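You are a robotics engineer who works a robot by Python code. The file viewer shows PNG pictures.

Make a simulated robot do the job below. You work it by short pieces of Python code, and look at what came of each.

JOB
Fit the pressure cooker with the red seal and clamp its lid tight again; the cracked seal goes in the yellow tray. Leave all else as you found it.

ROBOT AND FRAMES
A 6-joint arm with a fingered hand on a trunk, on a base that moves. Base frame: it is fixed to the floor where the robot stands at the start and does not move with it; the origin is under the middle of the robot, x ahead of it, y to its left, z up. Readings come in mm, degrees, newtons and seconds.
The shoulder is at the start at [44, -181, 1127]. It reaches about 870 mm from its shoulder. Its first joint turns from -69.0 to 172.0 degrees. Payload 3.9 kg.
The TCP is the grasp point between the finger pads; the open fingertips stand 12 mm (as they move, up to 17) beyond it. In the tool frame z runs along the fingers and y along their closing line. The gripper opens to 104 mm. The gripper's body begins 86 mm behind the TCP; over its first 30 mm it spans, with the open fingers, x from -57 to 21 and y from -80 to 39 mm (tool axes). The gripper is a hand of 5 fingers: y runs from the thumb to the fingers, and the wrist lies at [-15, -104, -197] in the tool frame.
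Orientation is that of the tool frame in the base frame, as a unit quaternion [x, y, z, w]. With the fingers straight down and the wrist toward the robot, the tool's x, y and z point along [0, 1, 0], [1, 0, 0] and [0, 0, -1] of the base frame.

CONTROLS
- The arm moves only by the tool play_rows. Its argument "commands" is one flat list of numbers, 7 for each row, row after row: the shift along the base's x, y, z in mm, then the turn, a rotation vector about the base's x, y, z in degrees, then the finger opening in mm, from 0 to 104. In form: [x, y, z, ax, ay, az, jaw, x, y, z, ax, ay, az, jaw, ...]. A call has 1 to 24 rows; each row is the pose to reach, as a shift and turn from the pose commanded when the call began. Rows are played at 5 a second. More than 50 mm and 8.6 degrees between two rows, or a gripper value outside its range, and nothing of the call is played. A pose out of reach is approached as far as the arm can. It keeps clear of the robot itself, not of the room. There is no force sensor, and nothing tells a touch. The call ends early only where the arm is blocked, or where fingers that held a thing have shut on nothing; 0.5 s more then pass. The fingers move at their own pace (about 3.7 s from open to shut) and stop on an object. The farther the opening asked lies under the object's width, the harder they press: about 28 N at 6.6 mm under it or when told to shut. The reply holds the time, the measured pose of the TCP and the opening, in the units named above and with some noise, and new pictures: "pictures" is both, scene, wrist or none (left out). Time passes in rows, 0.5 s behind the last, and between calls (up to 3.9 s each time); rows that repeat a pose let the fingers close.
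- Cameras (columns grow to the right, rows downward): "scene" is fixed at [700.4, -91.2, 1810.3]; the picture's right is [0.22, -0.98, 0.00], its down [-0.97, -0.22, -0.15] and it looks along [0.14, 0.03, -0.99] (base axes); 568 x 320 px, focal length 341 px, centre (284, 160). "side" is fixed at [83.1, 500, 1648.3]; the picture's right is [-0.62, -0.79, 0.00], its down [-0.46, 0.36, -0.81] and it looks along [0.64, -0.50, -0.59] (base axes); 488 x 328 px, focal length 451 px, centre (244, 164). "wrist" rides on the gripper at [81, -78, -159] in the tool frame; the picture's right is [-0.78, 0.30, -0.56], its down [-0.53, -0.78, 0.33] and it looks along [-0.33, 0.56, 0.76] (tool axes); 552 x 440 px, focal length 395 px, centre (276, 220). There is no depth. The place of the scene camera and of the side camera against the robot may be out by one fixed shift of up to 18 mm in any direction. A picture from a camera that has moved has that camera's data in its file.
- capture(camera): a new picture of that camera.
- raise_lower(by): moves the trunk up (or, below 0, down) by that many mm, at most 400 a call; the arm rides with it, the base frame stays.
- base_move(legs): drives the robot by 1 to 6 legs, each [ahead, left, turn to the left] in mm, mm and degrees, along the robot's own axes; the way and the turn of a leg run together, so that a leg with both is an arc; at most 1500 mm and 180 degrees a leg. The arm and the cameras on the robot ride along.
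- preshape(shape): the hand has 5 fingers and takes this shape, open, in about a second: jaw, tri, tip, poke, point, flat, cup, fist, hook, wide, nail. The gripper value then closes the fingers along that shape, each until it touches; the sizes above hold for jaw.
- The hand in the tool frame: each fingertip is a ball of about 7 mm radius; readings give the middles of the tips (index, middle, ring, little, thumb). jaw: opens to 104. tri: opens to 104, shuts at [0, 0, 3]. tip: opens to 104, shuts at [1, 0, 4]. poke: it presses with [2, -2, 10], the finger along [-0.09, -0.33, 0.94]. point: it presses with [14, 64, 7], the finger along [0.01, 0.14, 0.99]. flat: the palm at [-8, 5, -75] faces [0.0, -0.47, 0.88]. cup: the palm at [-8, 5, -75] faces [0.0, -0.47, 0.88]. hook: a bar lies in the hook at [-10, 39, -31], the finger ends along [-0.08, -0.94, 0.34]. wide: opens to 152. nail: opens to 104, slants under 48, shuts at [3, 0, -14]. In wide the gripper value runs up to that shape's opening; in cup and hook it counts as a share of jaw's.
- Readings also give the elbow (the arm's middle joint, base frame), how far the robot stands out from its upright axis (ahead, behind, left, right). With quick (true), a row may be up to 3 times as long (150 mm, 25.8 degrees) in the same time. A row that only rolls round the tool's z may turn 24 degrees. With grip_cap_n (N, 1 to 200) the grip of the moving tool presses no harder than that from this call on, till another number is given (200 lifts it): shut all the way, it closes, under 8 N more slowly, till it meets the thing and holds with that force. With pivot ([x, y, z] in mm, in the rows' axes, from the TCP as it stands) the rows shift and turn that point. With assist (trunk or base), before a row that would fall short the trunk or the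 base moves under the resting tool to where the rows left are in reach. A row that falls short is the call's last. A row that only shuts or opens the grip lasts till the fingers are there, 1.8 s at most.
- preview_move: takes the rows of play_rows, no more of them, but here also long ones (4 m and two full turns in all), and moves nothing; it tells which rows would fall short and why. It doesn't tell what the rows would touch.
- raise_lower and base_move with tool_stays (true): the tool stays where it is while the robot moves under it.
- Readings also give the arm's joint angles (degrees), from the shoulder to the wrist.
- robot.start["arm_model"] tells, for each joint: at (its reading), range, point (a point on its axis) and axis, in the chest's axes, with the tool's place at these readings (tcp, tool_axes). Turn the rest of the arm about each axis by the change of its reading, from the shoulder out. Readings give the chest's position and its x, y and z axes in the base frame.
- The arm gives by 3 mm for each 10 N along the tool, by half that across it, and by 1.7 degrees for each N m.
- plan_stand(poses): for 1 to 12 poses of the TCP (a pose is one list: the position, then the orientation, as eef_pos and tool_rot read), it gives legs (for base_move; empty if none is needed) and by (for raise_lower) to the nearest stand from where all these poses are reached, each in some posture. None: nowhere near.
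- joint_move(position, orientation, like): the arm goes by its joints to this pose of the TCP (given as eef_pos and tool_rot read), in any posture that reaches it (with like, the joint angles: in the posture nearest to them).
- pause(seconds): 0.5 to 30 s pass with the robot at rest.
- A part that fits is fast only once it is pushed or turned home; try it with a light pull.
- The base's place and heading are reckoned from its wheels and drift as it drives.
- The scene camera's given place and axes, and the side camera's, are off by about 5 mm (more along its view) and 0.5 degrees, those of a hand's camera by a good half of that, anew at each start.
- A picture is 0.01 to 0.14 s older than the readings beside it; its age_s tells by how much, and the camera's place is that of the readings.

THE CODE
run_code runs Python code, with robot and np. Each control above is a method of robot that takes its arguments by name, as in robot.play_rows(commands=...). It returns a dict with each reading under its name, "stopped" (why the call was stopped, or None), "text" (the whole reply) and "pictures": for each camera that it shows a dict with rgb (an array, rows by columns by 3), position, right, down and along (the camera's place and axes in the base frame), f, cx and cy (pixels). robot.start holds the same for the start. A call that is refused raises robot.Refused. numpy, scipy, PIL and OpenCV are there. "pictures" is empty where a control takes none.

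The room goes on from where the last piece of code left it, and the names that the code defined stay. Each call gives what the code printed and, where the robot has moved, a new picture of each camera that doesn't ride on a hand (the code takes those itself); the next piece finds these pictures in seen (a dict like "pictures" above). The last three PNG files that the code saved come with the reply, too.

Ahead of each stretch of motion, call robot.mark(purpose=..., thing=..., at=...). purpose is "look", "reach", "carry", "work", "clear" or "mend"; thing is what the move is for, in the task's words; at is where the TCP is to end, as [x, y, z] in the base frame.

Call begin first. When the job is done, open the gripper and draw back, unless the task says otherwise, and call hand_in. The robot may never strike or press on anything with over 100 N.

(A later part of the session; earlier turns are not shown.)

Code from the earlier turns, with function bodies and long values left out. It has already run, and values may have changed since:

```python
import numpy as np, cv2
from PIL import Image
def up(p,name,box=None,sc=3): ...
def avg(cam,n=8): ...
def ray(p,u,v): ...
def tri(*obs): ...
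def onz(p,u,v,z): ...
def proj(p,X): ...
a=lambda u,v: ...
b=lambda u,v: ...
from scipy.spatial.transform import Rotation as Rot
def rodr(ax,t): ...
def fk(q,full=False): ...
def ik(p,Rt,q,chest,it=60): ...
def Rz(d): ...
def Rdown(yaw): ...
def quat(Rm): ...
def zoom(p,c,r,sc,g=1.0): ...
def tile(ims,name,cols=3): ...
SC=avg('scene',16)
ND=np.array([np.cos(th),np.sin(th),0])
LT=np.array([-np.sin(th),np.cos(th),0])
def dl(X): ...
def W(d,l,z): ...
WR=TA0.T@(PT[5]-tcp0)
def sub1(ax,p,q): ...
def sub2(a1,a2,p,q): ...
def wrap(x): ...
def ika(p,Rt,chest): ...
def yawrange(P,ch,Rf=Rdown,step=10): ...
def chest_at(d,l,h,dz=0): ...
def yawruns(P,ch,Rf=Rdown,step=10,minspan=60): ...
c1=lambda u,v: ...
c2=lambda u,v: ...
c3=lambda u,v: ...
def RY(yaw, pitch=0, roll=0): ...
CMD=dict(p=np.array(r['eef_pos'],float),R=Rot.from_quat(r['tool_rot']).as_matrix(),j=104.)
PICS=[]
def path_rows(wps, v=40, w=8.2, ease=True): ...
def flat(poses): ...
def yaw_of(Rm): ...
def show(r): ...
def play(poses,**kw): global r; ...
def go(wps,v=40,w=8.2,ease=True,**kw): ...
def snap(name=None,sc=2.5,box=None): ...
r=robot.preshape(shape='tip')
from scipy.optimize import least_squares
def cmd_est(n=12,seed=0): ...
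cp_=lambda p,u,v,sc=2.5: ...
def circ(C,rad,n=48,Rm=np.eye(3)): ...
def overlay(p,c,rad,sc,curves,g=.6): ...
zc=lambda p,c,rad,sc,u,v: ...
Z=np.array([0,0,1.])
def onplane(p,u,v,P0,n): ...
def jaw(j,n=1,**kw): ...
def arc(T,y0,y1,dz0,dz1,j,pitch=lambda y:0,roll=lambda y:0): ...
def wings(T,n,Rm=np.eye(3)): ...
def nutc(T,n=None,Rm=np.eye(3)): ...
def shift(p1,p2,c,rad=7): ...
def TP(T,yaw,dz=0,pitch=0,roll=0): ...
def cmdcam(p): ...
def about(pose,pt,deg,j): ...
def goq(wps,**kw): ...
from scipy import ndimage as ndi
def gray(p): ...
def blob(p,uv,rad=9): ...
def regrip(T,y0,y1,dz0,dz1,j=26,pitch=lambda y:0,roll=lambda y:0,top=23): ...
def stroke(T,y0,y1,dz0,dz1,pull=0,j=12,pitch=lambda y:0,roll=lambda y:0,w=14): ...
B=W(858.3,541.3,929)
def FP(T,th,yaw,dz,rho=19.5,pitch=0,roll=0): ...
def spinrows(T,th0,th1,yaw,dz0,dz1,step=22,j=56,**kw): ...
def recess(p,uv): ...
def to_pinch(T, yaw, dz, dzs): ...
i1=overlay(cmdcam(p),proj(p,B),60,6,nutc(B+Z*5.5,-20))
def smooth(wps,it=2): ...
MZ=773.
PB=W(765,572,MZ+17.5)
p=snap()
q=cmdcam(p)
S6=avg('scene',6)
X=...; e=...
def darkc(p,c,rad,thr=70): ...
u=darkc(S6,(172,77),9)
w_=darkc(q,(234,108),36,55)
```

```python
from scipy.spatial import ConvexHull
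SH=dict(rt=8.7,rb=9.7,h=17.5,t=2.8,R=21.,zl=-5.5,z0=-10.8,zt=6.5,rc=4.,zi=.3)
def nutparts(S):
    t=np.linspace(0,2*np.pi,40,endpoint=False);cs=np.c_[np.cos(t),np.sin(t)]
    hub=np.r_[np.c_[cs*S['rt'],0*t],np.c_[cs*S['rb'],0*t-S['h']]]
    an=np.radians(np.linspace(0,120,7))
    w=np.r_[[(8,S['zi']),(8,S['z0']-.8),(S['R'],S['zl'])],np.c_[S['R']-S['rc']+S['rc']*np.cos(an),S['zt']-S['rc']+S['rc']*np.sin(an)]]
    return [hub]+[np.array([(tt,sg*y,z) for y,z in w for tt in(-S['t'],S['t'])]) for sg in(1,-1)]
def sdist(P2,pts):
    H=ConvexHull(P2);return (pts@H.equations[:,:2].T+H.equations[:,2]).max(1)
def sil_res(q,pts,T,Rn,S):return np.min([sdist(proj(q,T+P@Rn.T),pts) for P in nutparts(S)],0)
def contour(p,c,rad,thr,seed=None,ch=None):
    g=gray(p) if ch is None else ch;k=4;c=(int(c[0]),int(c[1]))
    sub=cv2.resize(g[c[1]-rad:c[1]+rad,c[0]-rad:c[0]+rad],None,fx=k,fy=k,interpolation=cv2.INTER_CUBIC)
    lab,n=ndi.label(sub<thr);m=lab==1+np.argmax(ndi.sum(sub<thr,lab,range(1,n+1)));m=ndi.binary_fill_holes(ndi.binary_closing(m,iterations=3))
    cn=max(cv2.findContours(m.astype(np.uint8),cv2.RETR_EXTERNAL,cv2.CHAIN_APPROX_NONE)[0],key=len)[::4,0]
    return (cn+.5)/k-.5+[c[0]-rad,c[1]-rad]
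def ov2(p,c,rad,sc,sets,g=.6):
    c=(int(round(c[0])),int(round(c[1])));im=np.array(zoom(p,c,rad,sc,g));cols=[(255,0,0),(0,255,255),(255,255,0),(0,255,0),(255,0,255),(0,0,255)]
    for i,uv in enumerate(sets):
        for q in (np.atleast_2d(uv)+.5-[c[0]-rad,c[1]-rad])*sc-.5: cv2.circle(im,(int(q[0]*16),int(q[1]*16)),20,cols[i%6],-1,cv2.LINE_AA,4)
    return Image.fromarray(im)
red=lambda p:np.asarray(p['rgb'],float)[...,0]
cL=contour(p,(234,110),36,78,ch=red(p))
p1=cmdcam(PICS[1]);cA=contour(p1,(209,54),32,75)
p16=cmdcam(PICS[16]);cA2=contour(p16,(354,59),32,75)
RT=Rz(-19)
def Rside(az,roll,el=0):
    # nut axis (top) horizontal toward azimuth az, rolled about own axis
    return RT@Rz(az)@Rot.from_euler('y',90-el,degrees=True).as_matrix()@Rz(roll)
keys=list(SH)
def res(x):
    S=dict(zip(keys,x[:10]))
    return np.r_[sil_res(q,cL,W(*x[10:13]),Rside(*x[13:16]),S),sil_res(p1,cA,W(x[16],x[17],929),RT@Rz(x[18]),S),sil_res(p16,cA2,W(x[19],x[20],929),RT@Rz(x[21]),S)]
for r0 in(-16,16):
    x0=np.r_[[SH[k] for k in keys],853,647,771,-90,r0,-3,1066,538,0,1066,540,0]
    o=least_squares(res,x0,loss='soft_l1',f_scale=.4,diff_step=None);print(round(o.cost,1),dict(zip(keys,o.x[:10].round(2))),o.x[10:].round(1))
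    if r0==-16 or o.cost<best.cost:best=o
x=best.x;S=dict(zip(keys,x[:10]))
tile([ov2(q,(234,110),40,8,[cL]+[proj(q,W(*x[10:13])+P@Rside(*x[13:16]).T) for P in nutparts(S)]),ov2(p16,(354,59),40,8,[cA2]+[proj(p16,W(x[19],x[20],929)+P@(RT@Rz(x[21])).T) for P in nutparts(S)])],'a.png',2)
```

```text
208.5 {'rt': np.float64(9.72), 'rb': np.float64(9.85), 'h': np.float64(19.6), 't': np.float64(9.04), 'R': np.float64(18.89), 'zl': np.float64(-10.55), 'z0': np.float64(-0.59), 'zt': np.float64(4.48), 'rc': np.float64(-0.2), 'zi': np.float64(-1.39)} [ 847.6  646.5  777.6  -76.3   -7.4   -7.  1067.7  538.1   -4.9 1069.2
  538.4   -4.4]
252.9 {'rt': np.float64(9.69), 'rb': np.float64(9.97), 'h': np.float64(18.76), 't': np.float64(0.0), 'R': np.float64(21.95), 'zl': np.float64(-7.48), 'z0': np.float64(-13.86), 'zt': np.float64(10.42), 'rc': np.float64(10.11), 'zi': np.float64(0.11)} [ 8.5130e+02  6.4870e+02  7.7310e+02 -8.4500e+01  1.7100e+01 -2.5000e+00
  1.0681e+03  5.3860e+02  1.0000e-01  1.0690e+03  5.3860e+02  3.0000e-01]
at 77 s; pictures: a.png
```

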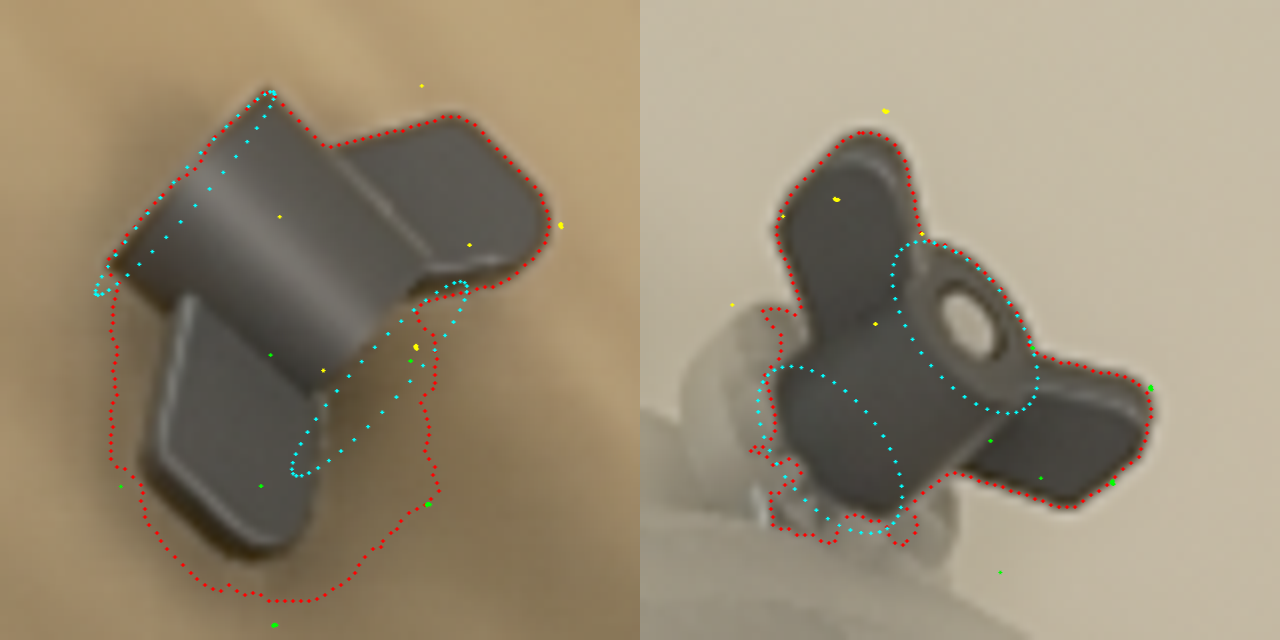

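```python
def silpts(q,parts,step=1.2):
    P2=[proj(q,P) for P in parts];out=[]
    for i,P in enumerate(P2):
        H=ConvexHull(P);V=P[H.vertices];V=np.r_[V,V[:1]];L=np.r_[0,np.cumsum(np.linalg.norm(np.diff(V,axis=0),axis=1))]
        ss=np.arange(0,L[-1],step);X=np.c_[np.interp(ss,L,V[:,0]),np.interp(ss,L,V[:,1])]
        k=np.clip(np.searchsorted(L,ss,side='right')-1,0,len(V)-2);tg=np.diff(V,axis=0)[k];N=np.c_[tg[:,1],-tg[:,0]];N/=np.linalg.norm(N,axis=1)[:,None]+1e-12
        ok=np.ones(len(X),bool)
        for j,Q in enumerate(P2):
            if j!=i:ok&=sdist(Q,X)>.7
        out.append(np.c_[X,N][ok])
    return np.concatenate(out)
def snapedges(img,XN,rng,sign=1,mn=3.):
    ts=np.arange(-rng,rng+.01,.2);X=XN[:,None,:2]+ts[None,:,None]*XN[:,None,2:]
    pr=ndi.map_coordinates(img,[X[...,1],X[...,0]],order=3,mode='nearest');gr=np.gradient(pr,.2,axis=1)*sign if sign else np.abs(np.gradient(pr,.2,axis=1))
    k=np.argmax(gr*np.exp(-(ts/rng/1.3)**2),1);i=np.arange(len(k));ok=(gr[i,k]>mn)&(k>0)&(k<len(ts)-1)
    return X[i,k][ok]
def wparts(T,Rn,S):return [T+P@Rn.T for P in nutparts(S)]
views=[q,p1,p16]
def poses(x):return [(W(*x[10:13]),Rside(*x[13:16])),(W(x[16],x[17],929),RT@Rz(x[18])),(W(x[19],x[20],929),RT@Rz(x[21]))]
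sh0=np.array([8.6,9.7,17.5,2.8,21,-5.5,-11,7,4,.3]);best=None
for r0 in(-16,16):
    x=np.r_[sh0,852,648,772.5,-85,r0,-3,1068,538.6,0,1069,538.6,0]
    for rng in(4,3,3,2,2,1.5):
        S=dict(zip(keys,x[:10]));E=[snapedges(red(v),silpts(v,wparts(*ps,S)),rng) for v,ps in zip(views,poses(x))]
        f=lambda x:np.r_[np.concatenate([sil_res(v,e,*ps,dict(zip(keys,x[:10]))) for v,e,ps in zip(views,E,poses(x))]),(x[:10]-sh0)*(5 if rng>2 else .5)]
        o=least_squares(f,x,loss='soft_l1',f_scale=.3);x=o.x
    print(round(o.cost,1),[len(e) for e in E],{k:round(float(v),2) for k,v in zip(keys,x)},x[10:].round(1).tolist())
    if best is None or o.cost<best[0].cost:best=(o,E)
x=best[0].x;E=best[1];S=dict(zip(keys,x[:10]))
tile([ov2(v,c,40,8,[e,silpts(v,wparts(*ps,S))[:,:2]]) for v,c,e,ps in zip([q,p16],[(234,110),(354,59)],E[::2],poses(x)[::2])],'a.png',2)
```

```text
10.8 [111, 124, 131] {'rt': 8.98, 'rb': 9.38, 'h': 18.78, 't': 2.57, 'R': 21.11, 'zl': -5.63, 'z0': -11.79, 'zt': 6.15, 'rc': 4.07, 'zi': 1.06} [856.1, 649.6, 769.1, -84.9, -6.6, -2.7, 1069.2, 537.9, -0.0, 1070.8, 538.0, -1.3]
6.3 [154, 123, 132] {'rt': 8.65, 'rb': 9.57, 'h': 18.77, 't': 2.34, 'R': 21.12, 'zl': -6.29, 'z0': -12.38, 'zt': 6.06, 'rc': 4.12, 'zi': 0.99} [859.1, 650.4, 767.3, -82.1, 16.5, -2.4, 1069.5, 537.8, -0.2, 1071.3, 537.9, -1.4]
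at 77 s; pictures: a.png
```

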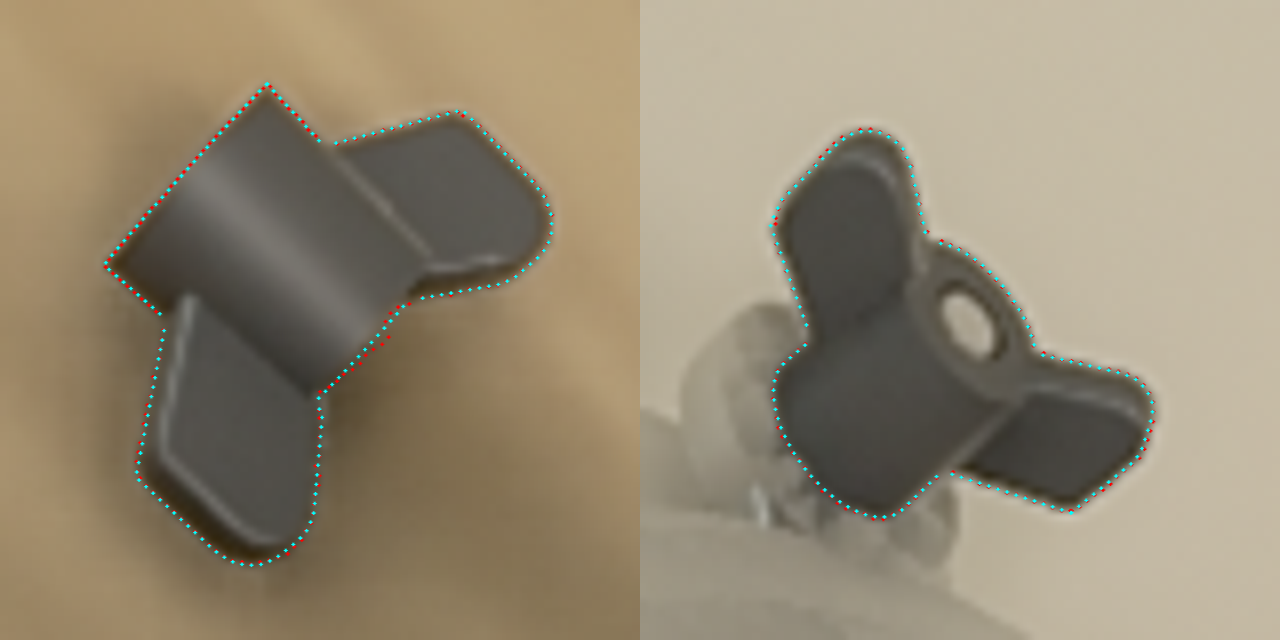

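```python
SH=dict(S);TL=W(*x[10:13]);RL=Rside(*x[13:16]);xl=x[10:16].copy()
def PC(C,Rm):return C-Rm@np.array([.3,-.3,3.1]),Rm
def armcheck(pose,qn=None):
    qs=ika(*pose,(np.array(r['chest position']),np.array(r['chest axes']).T))
    if not qs:return None
    qn=np.array(r['joint angles']) if qn is None else qn
    qq=min(qs,key=lambda v:np.abs(v-qn).sum());ps=fk(qq,True)[2]@np.array(r['chest axes'])+r['chest position']
    return qq.round().astype(int).tolist(),'elbow',dl(ps[2]).round().tolist(),'wrist',dl(ps[4]).round().tolist()
G=TL-RL[:,2]*16.8
print(dl(G),armcheck(PC(G,RY(8,0,24))),armcheck(PC(W(790,580,781),RY(8,0,-54))),armcheck(PC(W(790,580,781),RY(25,0,-54))))
robot.mark(purpose='mend',thing='fallen wing nut',at=G.round().tolist())
go(smooth([(*PC(W(790,640,812),RY(10,0,12)),40,30),(*PC(G+W(-8,8,30),RY(8,0,24)),40,20)]))
p=snap('c.png')
def fitnut(views,posef,x0,prior=None,rngs=(5,4,3,2,1.5,1.5),keep=None,img=red):
    x=np.array(x0,float)
    for rng in rngs:
        E=[]
        for i,v in enumerate(views):
            XN=silpts(v,wparts(*posef(x,i),SH))
            if keep:XN=XN[keep(v,XN,i)]
            E.append(snapedges(img(v),XN,rng))
        f=lambda x:np.r_[np.concatenate([sil_res(v,e,*posef(x,i),SH) for i,(v,e) in enumerate(zip(views,E))]),(x-x0)*(0.01 if prior is None else np.array(prior))]
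        o=least_squares(f,x,loss='cauchy',f_scale=max(.3,rng/4));x=o.x
    ims=[ov2(v,proj(v,posef(x,i)[0]-posef(x,i)[1][:,2]*6),55,6,[e,silpts(v,wparts(*posef(x,i),SH),2.5)[:,:2],proj(v,circ(posef(x,i)[0],4.2,20,posef(x,i)[1]))]) for i,(v,e) in enumerate(zip(views,E))]
    print('fit',x.round(1).tolist(),'n',[len(e) for e in E],'med',np.median(np.abs(o.fun)).round(2))
    return x,ims
q2=cmdcam(p)
x2,ims=fitnut([q2],lambda x,i:(W(*x[:3]),Rside(*x[3:6])),xl,prior=[.01,.01,.01,.02,.1,.3],rngs=(8,6,5,4,3,2,1.5,1.5))
tile(ims,'a.png',1)
print(dl(tri((q,*proj(q,TL)),(q2,*proj(q2,W(*x2[:3]))))[0]))
```

```text
[856.8 667.  768. ] ([9, 12, 0, 92, 16, -56, 31], 'elbow', [472.0, 451.0, 946.0], 'wrist', [767.0, 553.0, 963.0]) ([8, -16, 0, 90, -75, -76, 8], 'elbow', [384.0, 583.0, 951.0], 'wrist', [651.0, 718.0, 1010.0]) ([-1, -15, 0, 101, -67, -61, -5], 'elbow', [342.0, 555.0, 943.0], 'wrist', [618.0, 670.0, 1005.0])
t 79.7 stopped None cmd [849.3 673.5 800.7] yaw 8.0 err [-1.4 -0.4 -0.9] [-0.1 -0.1 -0.4] open 38.7
   q [8.7, 9.1, 0.0, 95.2, 12.1, -59.3, 32.1] elbow [461.  462.9 941.5] trunk [-366.0, 91.0] tips [0.0, 27.1, 4.6] [0.6, -28.3, 2.6]
pic 28 cam in cmd tool [  80.6  -79.8 -157.9] [-0.3368  0.5581  0.7584] [-0.7787  0.2879 -0.5575]
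fit [872.8, 648.9, 737.2, -84.4, -0.5, -2.1] n [112] med 0.29
[861.4 651.1 764.9]
at 80 s; pictures: scene, side, c.png, a.png
```

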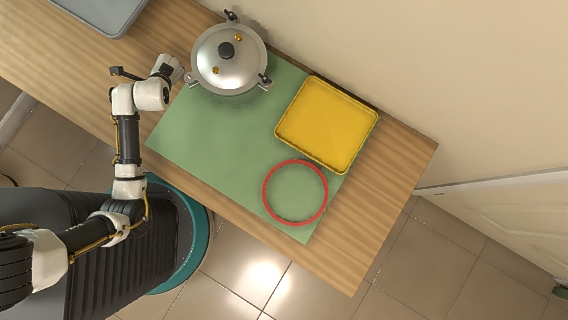

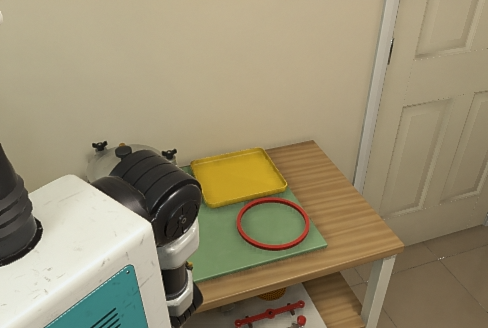

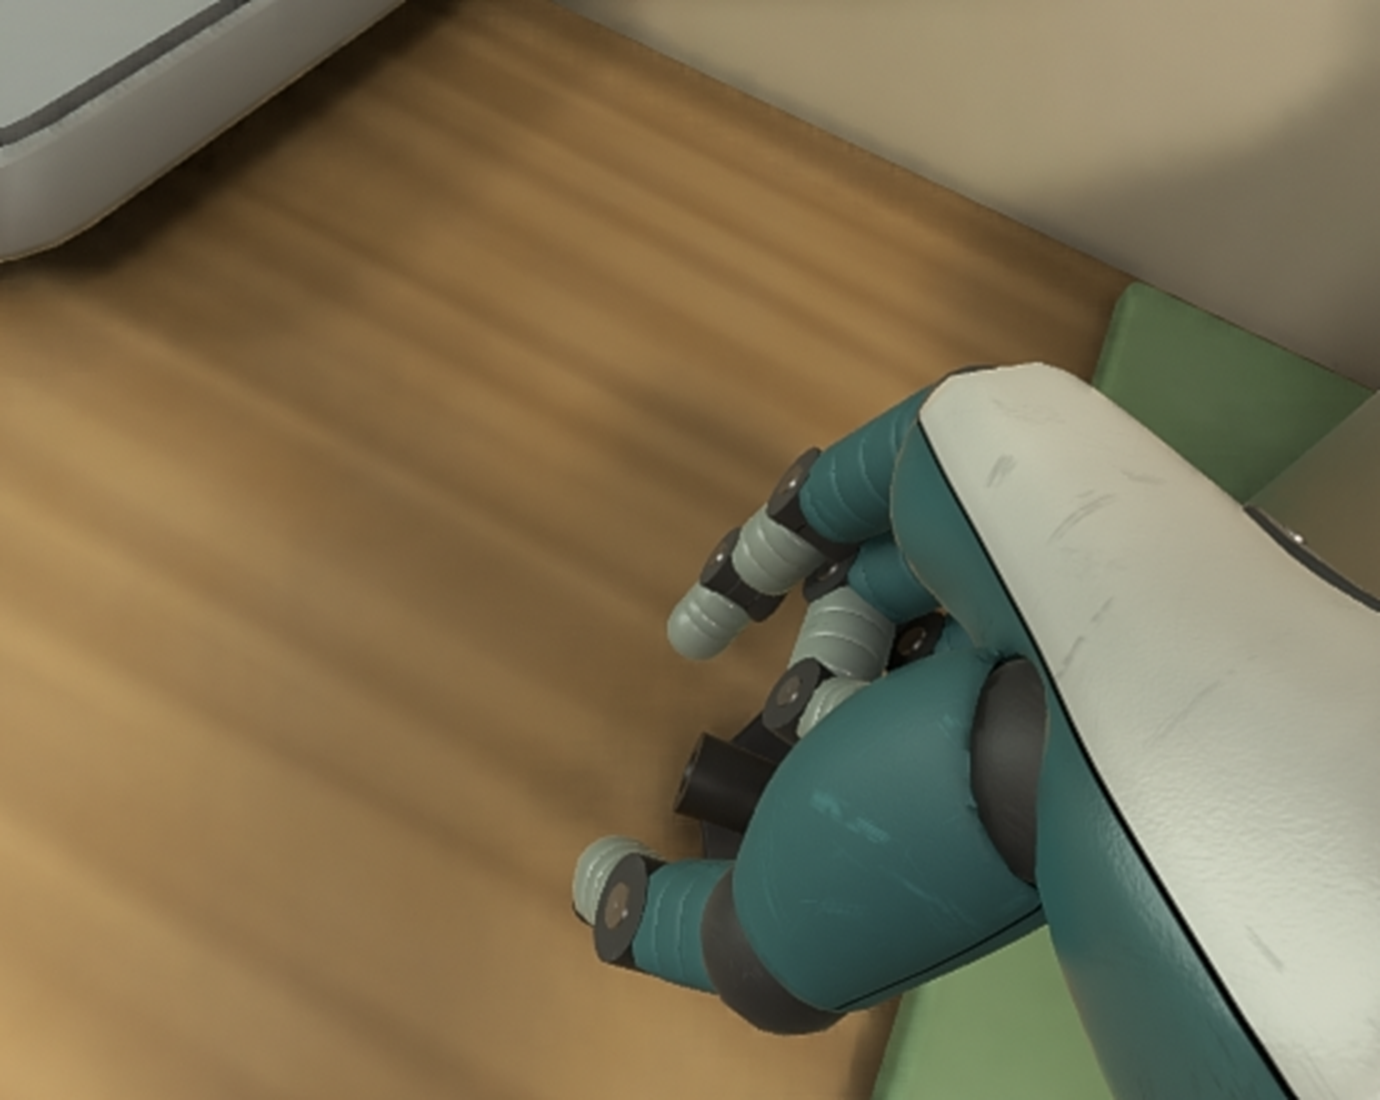

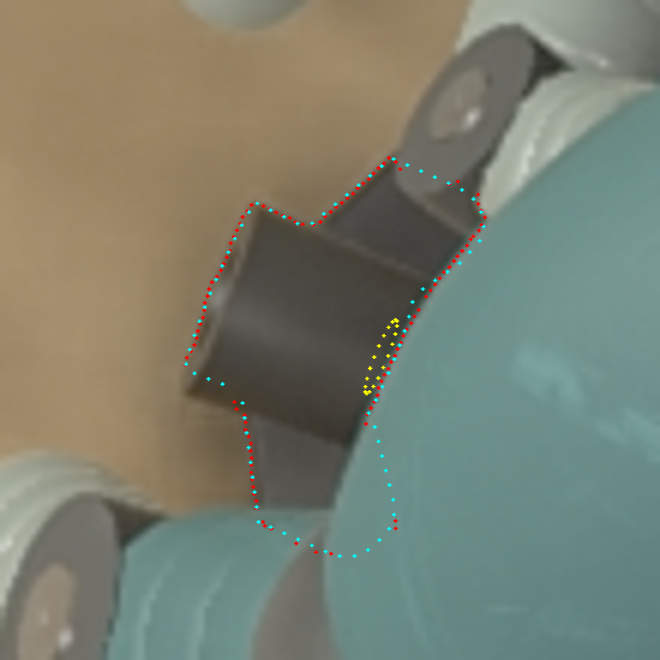

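```python
cc=np.round(proj(q2,W(*x2[:3])-Rside(*x2[3:6])[:,2]*6));Bs=TL-RL[:,2]*SH['h']
for qa,qb in((q,q2),(PICS[27],p)):
    X,e=tri((qa,*proj(q,Bs)),zc(qb,cc,55,6,220,298));print(dl(X),e,dl(Bs))
    print([np.linalg.norm(onz(*zc(qb,cc,55,6,254,203),z)-onz(*zc(qb,cc,55,6,186,393),z)).round(2) for z in(762,768,774)])
    print(dl(onz(*zc(qb,cc,55,6,220,298),768)))
X,e=tri(*[cp_(cmdcam(PICS[i]),*uv) for i,uv in{1:(214,266),2:(181,161),16:(518,251),15:(576,228),21:(513,233),25:(607,362),26:(986,110),28:(1133,282)}.items()],c3(507,674));print('mat BL',dl(X),e)
T2=onz(*zc(q2,cc,55,6,220,298),768)+RL[:,2]*SH['h']
tile([ov2(q2,cc,55,6,[silpts(q2,wparts(TL,RL,SH),2)[:,:2],silpts(q2,wparts(T2,RL,SH),2)[:,:2]]),overlay(q2,(450,130),33,10,[[X+W(-d,0,0) for d in range(0,100,8)],[X+W(-d,0,-10) for d in range(0,100,8)]])],'a.png',2)
```

```text
[857.2 668.5 767.9] [0.7, 0.7] [856.5 669.  768.1]
[np.float64(20.6), np.float64(20.03), np.float64(19.46)]
[857.5 667.8 768. ]
[854.2 667.9 770.4] [0.6, 0.6] [856.5 669.  768.1]
[np.float64(20.5), np.float64(19.93), np.float64(19.36)]
[855.4 667.2 768. ]
mat BL [1087.1  608.   774.4] [2.0, 0.7, 0.9, 2.5, 1.3, 1.1, 1.5, 1.2, 2.7]
at 80 s; pictures: a.png
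```

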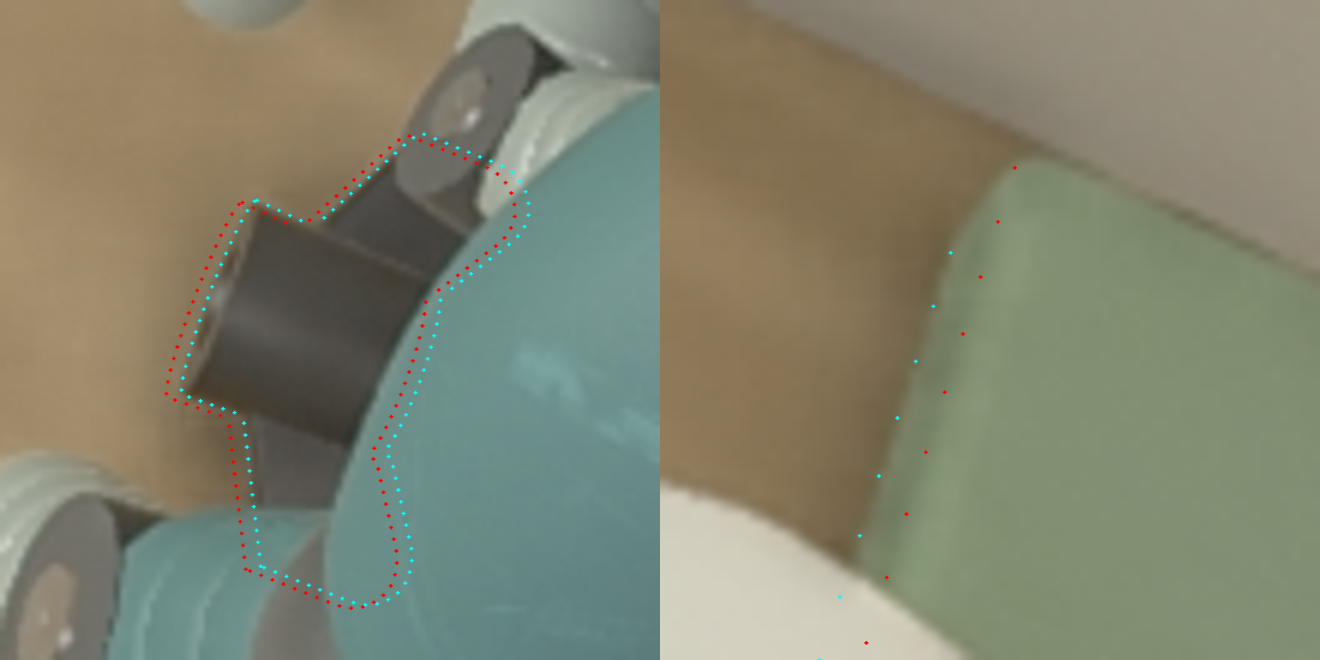

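```python
Bs=W(856.2,667.9,770);TL=Bs+RL[:,2]*SH['h'];G=Bs+RL[:,2]*2.4
go([(*PC(G+W(0,1,10),RY(7,0,24)),32,14),(*PC(G,RY(7,0,24)),32,8)])
p=snap('c.png');q2=cmdcam(p)
tips=np.array(r['fingertips'])[[0,4]]@CMD['R'].T+CMD['p']
tile([ov2(q2,proj(q2,G),60,7,[silpts(q2,wparts(TL,RL,SH),2)[:,:2],proj(q2,np.linspace(tips[0],tips[1],21))])],'a.png',1)
```

```text
t 80.9 stopped None cmd [857.  664.  772.6] yaw 7.0 err [1.1 0.8 0.4] [ 0.1  0.  -0.2] open 28.0
   q [8.9, 10.3, 0.0, 89.6, 13.5, -54.1, 31.6] elbow [468.2 456.8 943.9] trunk [-366.0, 91.0] tips [-0.3, 22.8, 4.4] [-0.5, -22.8, 2.5]
pic 29 cam in cmd tool [  79.4  -78.1 -159.5] [-0.3335  0.556   0.7613] [-0.7788  0.2926 -0.5549]
at 81 s; pictures: scene, side, c.png, a.png
```

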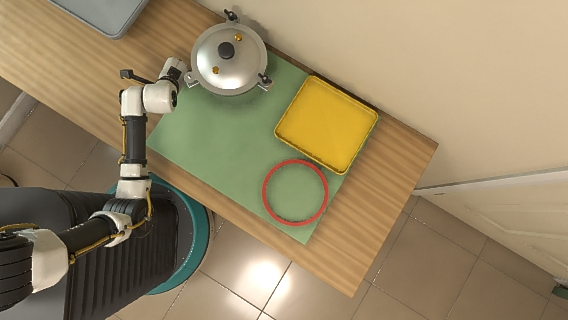

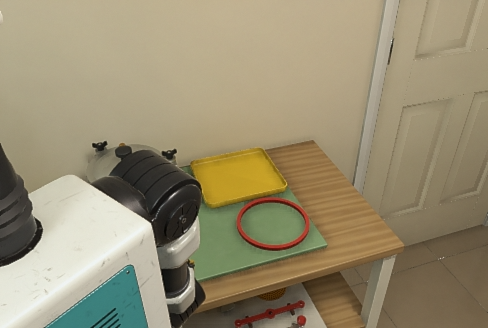

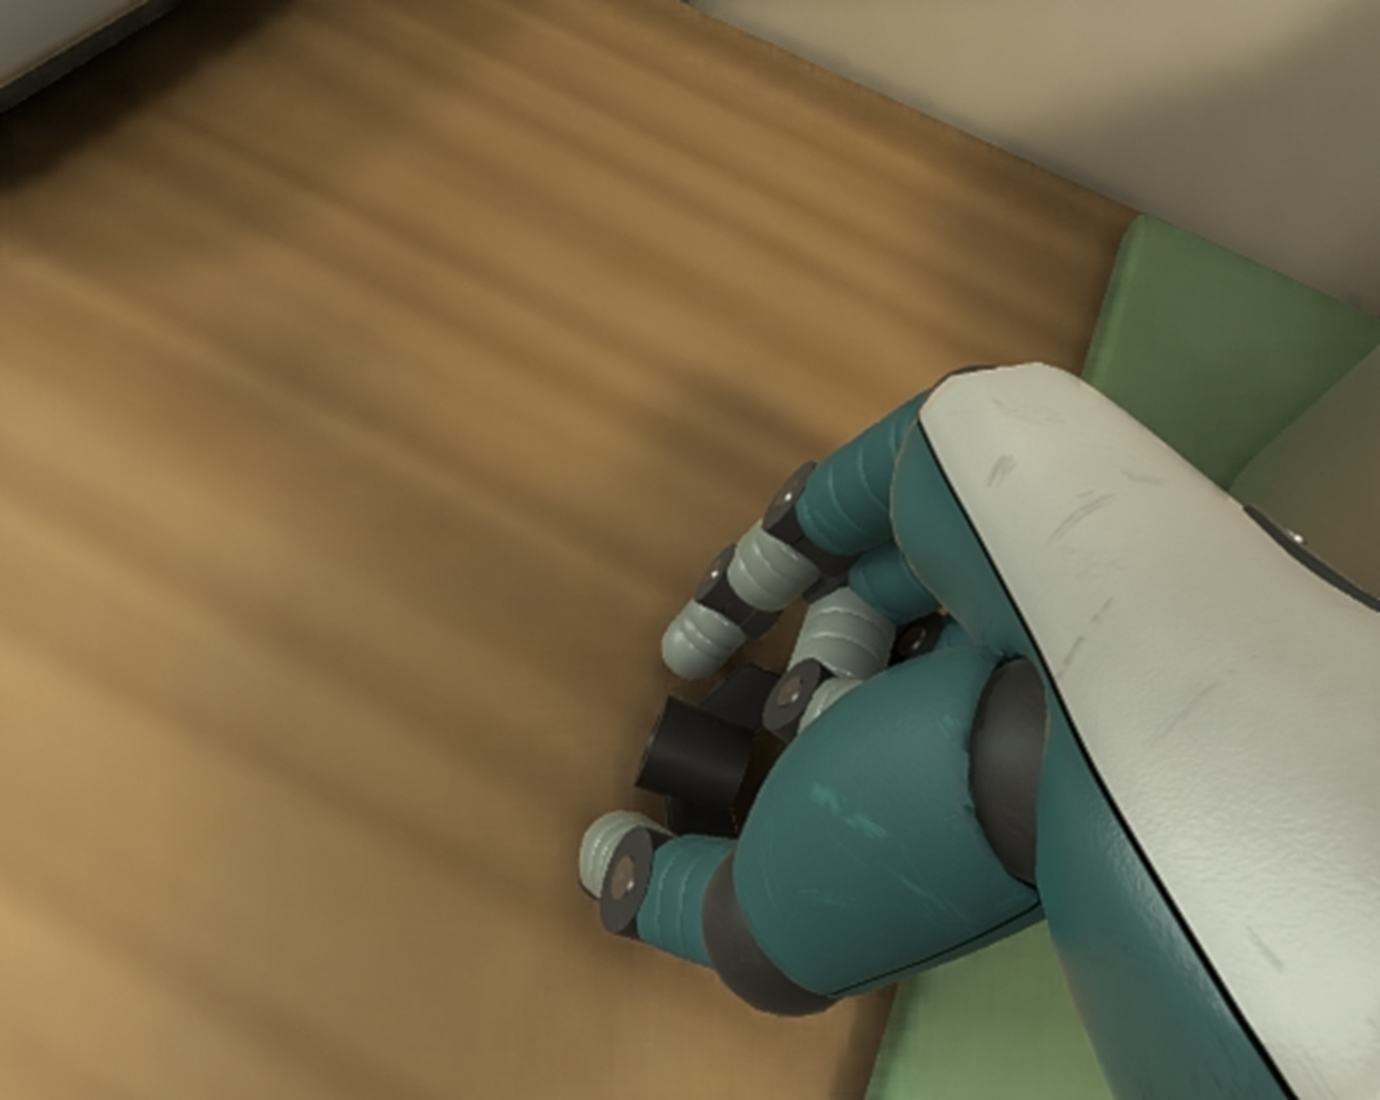

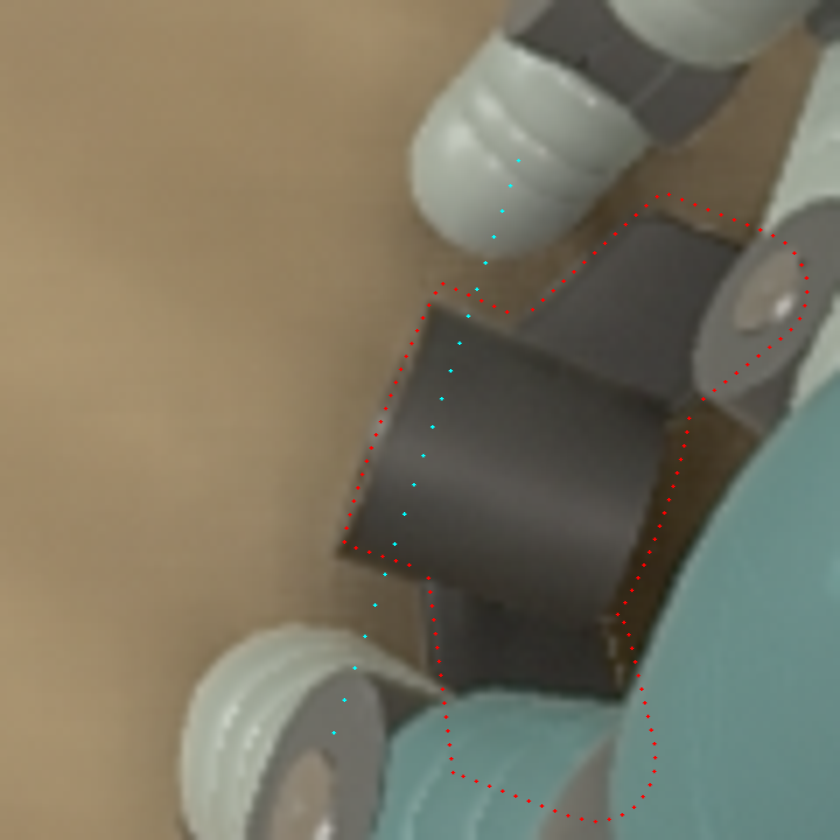

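```python
G=G+W(0,-2,-1)
play([(*PC(G,RY(7,0,24)),0)]*2,grip_cap_n=12)
p=snap('c.png');q2=cmdcam(p)
tips=np.array(r['fingertips'])[[0,4]]@CMD['R'].T+CMD['p']
tile([ov2(q2,proj(q2,G),60,7,[silpts(q2,wparts(TL,RL,SH),2)[:,:2],proj(q2,np.linspace(tips[0],tips[1],21))])],'a.png',1)
```

```text
t 81.7 stopped None cmd [857.  662.  771.6] yaw 7.0 err [-0.9  0.   1. ] [-0.  -0.1 -0.2] open 7.7
   q [8.7, 10.5, 0.0, 89.8, 13.7, -54.0, 31.7] elbow [466.2 456.8 944.1] trunk [-366.0, 91.0] tips [0.6, 12.9, 5.0] [0.9, -15.3, 3.9]
pic 30 cam in cmd tool [  79.6  -78.9 -159.9] [-0.3331  0.5579  0.7602] [-0.7789  0.2914 -0.5552]
at 82 s; pictures: scene, side, c.png, a.png
```

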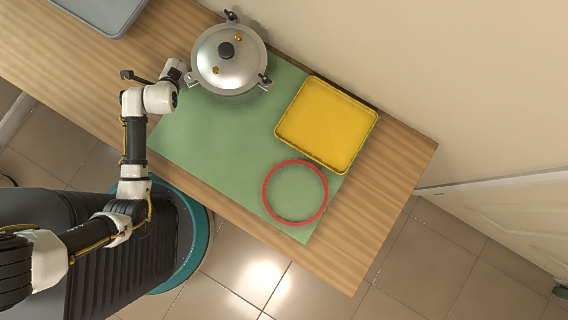

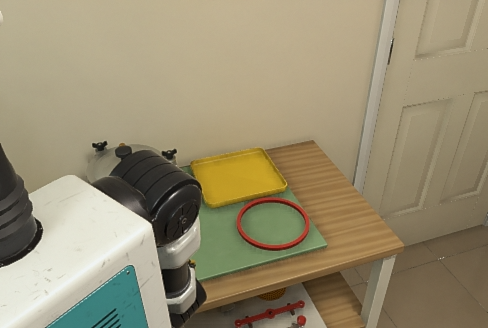

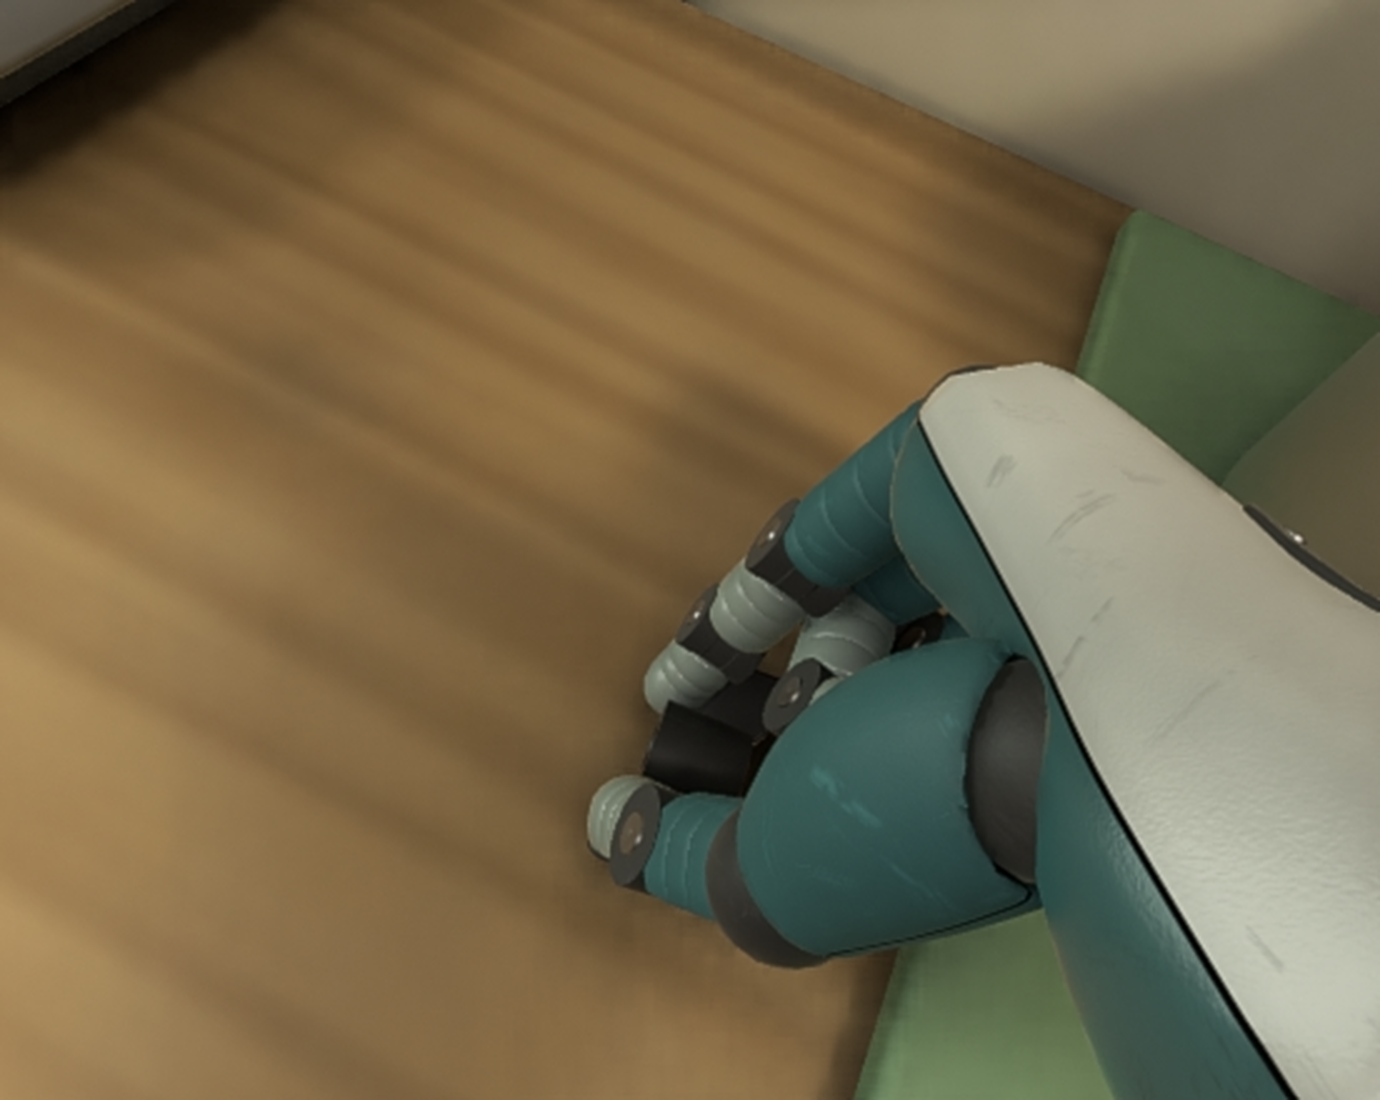

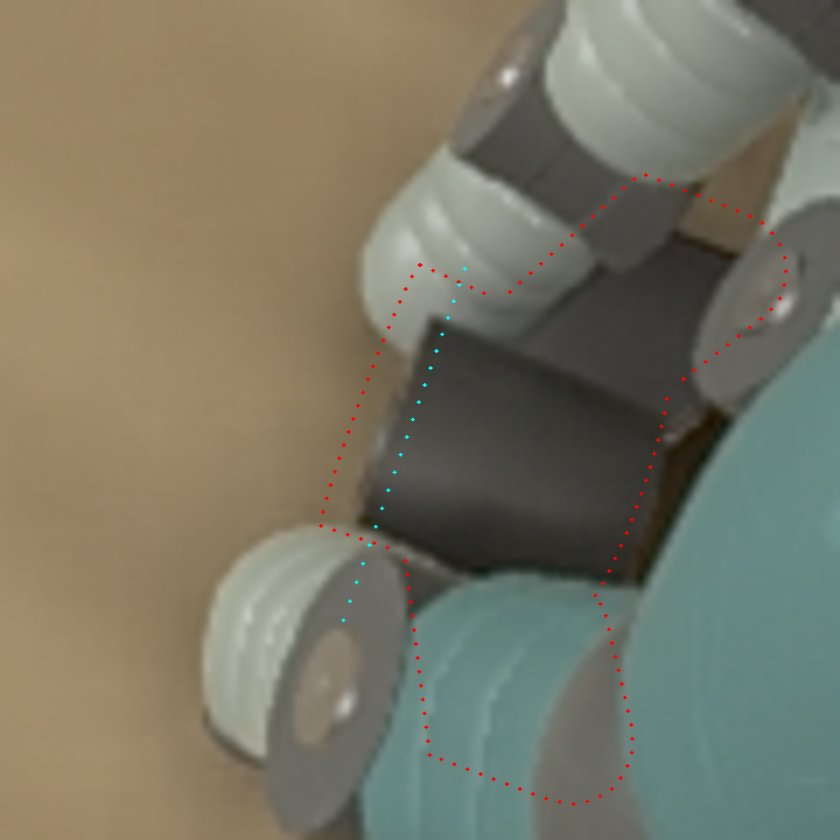

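```python
pb=p;p=snap()
tile([zoom(pb,(272,300),55,6,.6),zoom(p,(272,300),55,6,.6)],'a.png',2)
```

```text
pic 31 cam in cmd tool [  79.6  -78.9 -159.9] [-0.3331  0.5579  0.7602] [-0.7789  0.2914 -0.5552]
at 82 s; pictures: a.png
```

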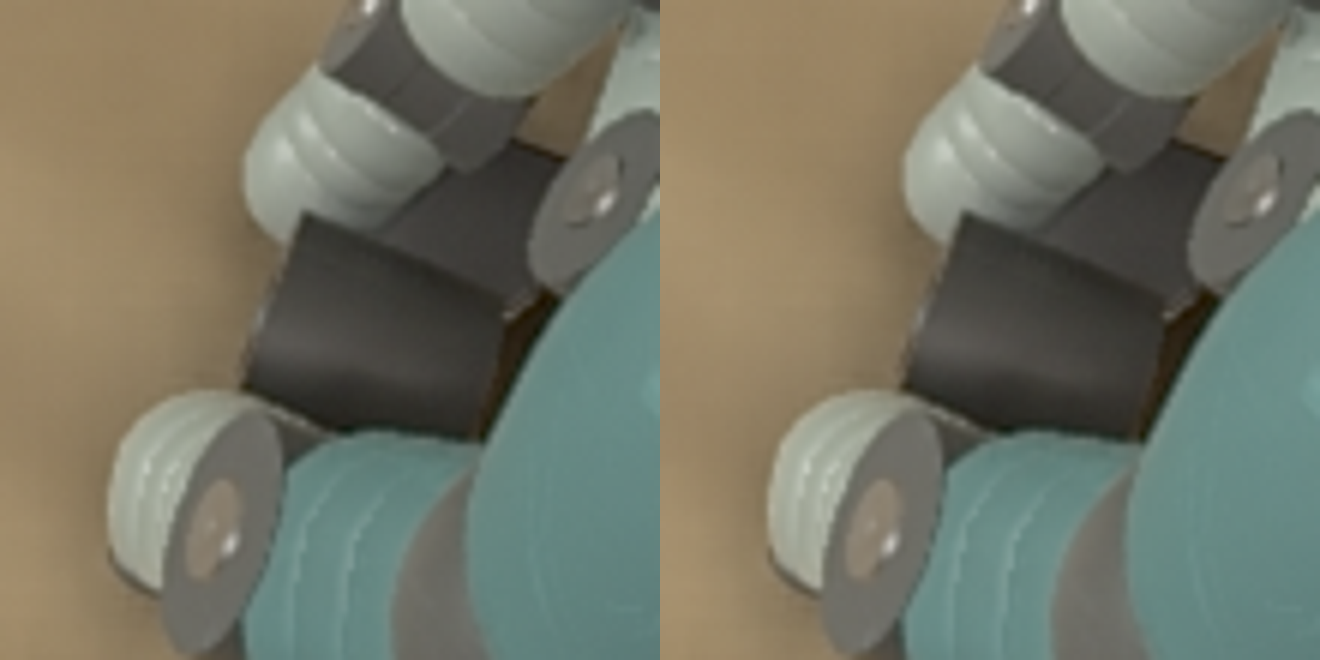

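```python
print(WR,dl(CMD['p']+CMD['R']@WR),armcheck((CMD['p'],CMD['R'])))
print(dl(onz(S6,118,38,800)),dl(onz(S6,50,0,800)))
for d_,l_,y_ in((800,580,8),(830,650,25),(830,650,40),(810,580,20)):
    ps=PC(W(d_,l_,780),RY(y_,0,-55));print(d_,l_,y_,dl(ps[0]+ps[1]@WR),armcheck(ps),robot.preview_move(commands=flat(path_rows([(*ps,0)])))['text'][:150])
```

```text
[ -15.05085 -104.46104 -197.20505] [764.8 556.  945.6] ([9, 12, 0, 92, 15, -57, 32], 'elbow', [470.0, 448.0, 945.0], 'wrist', [764.0, 551.0, 965.0])
[875.8 870.3 800. ] [ 867.6 1132.6  800. ]
800 580 8 [675.2 719.3 907.5] ([10, -15, 0, 87, -75, -76, 9], 'elbow', [395.0, 584.0, 951.0], 'wrist', [661.0, 722.0, 1007.0]) would fall short: row 7, 8, 9, 10, 11 (row 7: the arm would meet the robot's body; short by 11.0 mm and 9.0 degrees; the last pose is in reach with th
830 650 25 [670.  746.7 907.5] ([12, -18, 0, 84, -73, -62, 1], 'elbow', [396.0, 603.0, 958.0], 'wrist', [661.0, 746.0, 1006.0]) would fall short: row 8, 9, 10, 11 (row 8: the arm would meet the robot's body; short by 2.0 mm and 6.0 degrees; the last pose is in reach with the tr
830 650 40 [650.4 702.  907.5] ([4, -16, 0, 94, -61, -50, -15], 'elbow', [367.0, 573.0, 947.0], 'wrist', [643.0, 694.0, 998.0]) would fall short: row 7, 8, 9, 10, 11, 12 (row 7: the arm would meet the robot's body; short by 3.0 mm and 8.0 degrees; another posture of the arm rea
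810 580 20 [659.  690.3 907.5] ([5, -14, 0, 94, -70, -66, 0], 'elbow', [374.0, 564.0, 944.0], 'wrist', [645.0, 690.0, 1003.0]) would fall short: row 7, 8, 9, 10, 11 (row 7: the arm would meet the robot's body; short by 8.0 mm and 6.0 degrees; the last pose is in reach with the
at 82 s; pictures: scene, side
```

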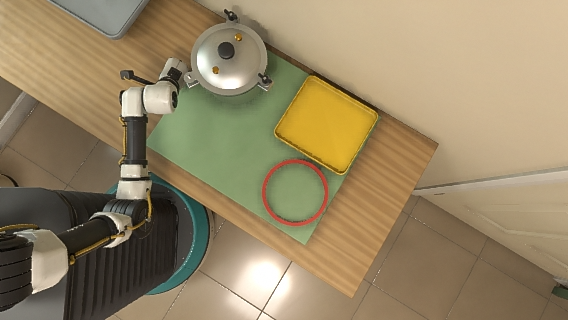

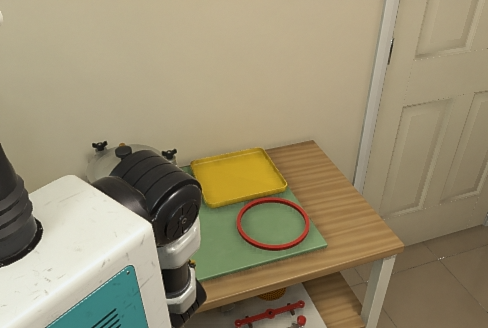

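```python
def chest():return np.array(r['chest position']),np.array(r['chest axes']).T
def armpath(rows,ch=None,qn=None):
    ch=ch or chest();qq=np.array(r['joint angles']) if qn is None else qn;out=[]
    for pp,Rm,_ in rows:
        qq,e=ik(pp,Rm,qq,ch);x_,_,ps,axs=fk(qq,True);fa=ps[4]-axs[4]*61.5
        out.append((qq.copy(),e,*[ch[0]+ch[1]@v for v in(ps[2],fa,ps[4])]))
    return out
def armsum(rows,**kw):
    o=armpath(rows,**kw);l=o[-1]
    return f"maxerr {max(v[1] for v in o):.1f} q {l[0].round().astype(int).tolist()} elbow {dl(l[2]).round()} fore {dl(l[3]).round()} wrist {dl(l[4]).round()} minq5 {min(abs(v[0][5]) for v in o):.0f}"
for d_,l_,y_ in((870,670,50),(870,670,65),(870,670,80),(770,470,8)):
    ps=PC(W(d_,l_,772),RY(y_,0,-55));rows=path_rows([(*ps,0)]);print(d_,l_,y_,len(rows),armsum(rows),'\n   ',robot.preview_move(commands=flat(rows))['text'][:250])
```

```text
870 670 50 12 maxerr 0.0 q [10, -7, 0, 69, -66, -33, 2] elbow [418. 546. 942.] fore [657. 711. 848.] wrist [684. 690. 900.] minq5 33 
    would fall short: row 9, 10, 11, 12 (row 9: the arm would meet the robot's body; short by 1.0 mm and 8.0 degrees; another posture of the arm reaches the last pose; with assist the robot looks for a place from which the rows are in reach)
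fingertips a
870 670 65 13 maxerr 0.0 q [5, -5, 0, 78, -38, -24, -29] elbow [405. 522. 936.] fore [654. 682. 866.] wrist [685. 641. 900.] minq5 24 
    would fall short: row 11, 12, 13 (row 11: the arm would meet the robot's body; short by 1.0 mm and 7.0 degrees; the last pose is in reach with the trunk moved by 50.0 mm; with assist the robot looks for a place from which the rows are in reach)
finge
870 670 80 14 maxerr 0.0 q [3, 0, 0, 88, 3, -27, -70] elbow [408. 490. 933.] fore [667. 647. 902.] wrist [699. 594. 900.] minq5 27 
    every row is in reach
fingertips at the last pose, as now bent (base frame): [[1049.0, 361.0, 771.0], [1008.0, 365.0, 807.0], [1008.0, 361.0, 827.0], [1009.0, 359.0, 840.0], [1034.0, 337.0, 771.0]]
770 470 8 11 maxerr 0.0 q [-4, -1, 0, 84, -65, -68, 24] elbow [373. 474. 930.] fore [623. 626. 845.] wrist [645. 609. 900.] minq5 56 
    would fall short: row 8, 9, 10, 11 (row 8: the arm would meet the robot's body; short by 7.0 mm and 3.0 degrees; another posture of the arm reaches the last pose; with assist the robot looks for a place from which the rows are in reach)
fingertips at
at 82 s; pictures: scene, side
```

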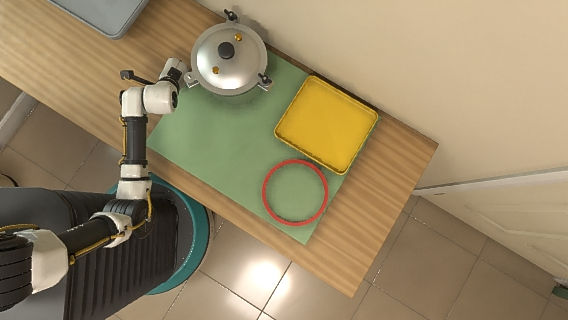

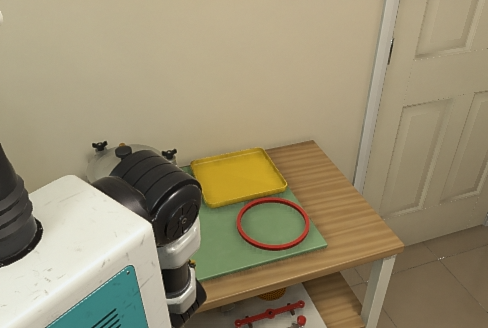

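```python
def handspheres(j=18):
    y=j/2+7;H=[(0,y,4,7),(2,.75*y+11,-11,8),(7,.55*y+23,-33,9),(13,28,-78,11),(10,.3*y+25,-55,9),(0,-y,3,7.5),(0,-.8*y-17,-10,9.5),(0,-.4*y-36,-40,13),(0,-45,-75,20)]
    for xx,zz in((-9,0),(-27,-6),(-45,-14)):H+=[(xx,10,-34+zz,9),(xx,-12,-36+zz,8),(xx-2,27+zz*.6,-78+zz*.5,11)]
    for xx in(8,-18,-42):H+=[(xx,0,-95,16),(xx*.8-3,-30,-110,20)]
    H+=[(-15,-55,-132,33),(-15,-71,-153,38),(-15,-104,-197,50),(85,-85,-168,25)]
    return np.array(H,float)
PCEN=W(964,481,0)
def clear(rows,lid=True,wall=1120,skip=0):
    best={}
    for pp,Rm,j in rows:
        H=handspheres(max(j,15));X=pp+H[:,:3]@Rm.T;rr=H[:,3];rad=np.linalg.norm((X-PCEN)[:,:2],axis=1);z=X[:,2]
        cyl=lambda rad,R_,z0,z1:np.hypot(np.maximum(rad-R_,0),np.maximum(np.maximum(z-z1,z0-z),0))-rr
        D=dict(pot=np.minimum(cyl(rad,92,770,895),cyl(rad,101,880,911 if lid else 903)),wall=wall-X@ND-rr,floor=z-rr-np.where((X@LT<608+rr)&(X@ND>630-rr),773,760.5))
        if lid:D['dome']=np.minimum(np.minimum(cyl(rad,22,900,966),cyl(rad,62,900,925)),cyl(rad,75,900,918))
        D['lugs']=np.min([cyl(np.linalg.norm((X-PCEN-W(120*np.cos(t),120*np.sin(t),0))[:,:2],axis=1),24,872,911) for t in np.radians([30,150,270])],0)
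        for k,v in D.items():
            if k not in best or v.min()<best[k][0]:best[k]=(round(float(v.min())),int(v.argmin()))
    return best
G2=W(850,660,768)
rows=path_rows([(*PC(G+Z*9,RY(7,0,22)),0,6),(*PC(G2+Z*12,RY(74,0,-46)),0),(*PC(G2+Z*5,RY(80,0,-52)),0,6)])
print(clear(rows))
robot.mark(purpose='mend',thing='fallen wing nut',at=G2.round().tolist())
play(rows)
p=snap('c.png')
tile([zoom(pb,(272,300),55,6,.6),zoom(p,(272,300),55,6,.6)],'a.png',2)
```

```text
{'pot': (30, 17), 'wall': (220, 11), 'floor': (3, 0), 'dome': (68, 22), 'lugs': (5, 23)}
t 85.7 stopped None cmd [847.8 660.7 775.1] yaw 80.0 err [1.1 0.9 0.6] [ 0.3 -0.4 -0.2] open 11.3
   q [-0.6, 0.4, 0.0, 94.2, 4.4, -31.3, -69.2] elbow [396.3 475.8 930.8] trunk [-366.0, 91.0] tips [-0.2, 13.1, 4.4] [0.4, -15.6, 3.0]
pic 32 cam in cmd tool [  82.6  -78.  -157.9] [-0.3409  0.5552  0.7587] [-0.7775  0.2871 -0.5594]
at 86 s; pictures: scene, side, c.png, a.png
```

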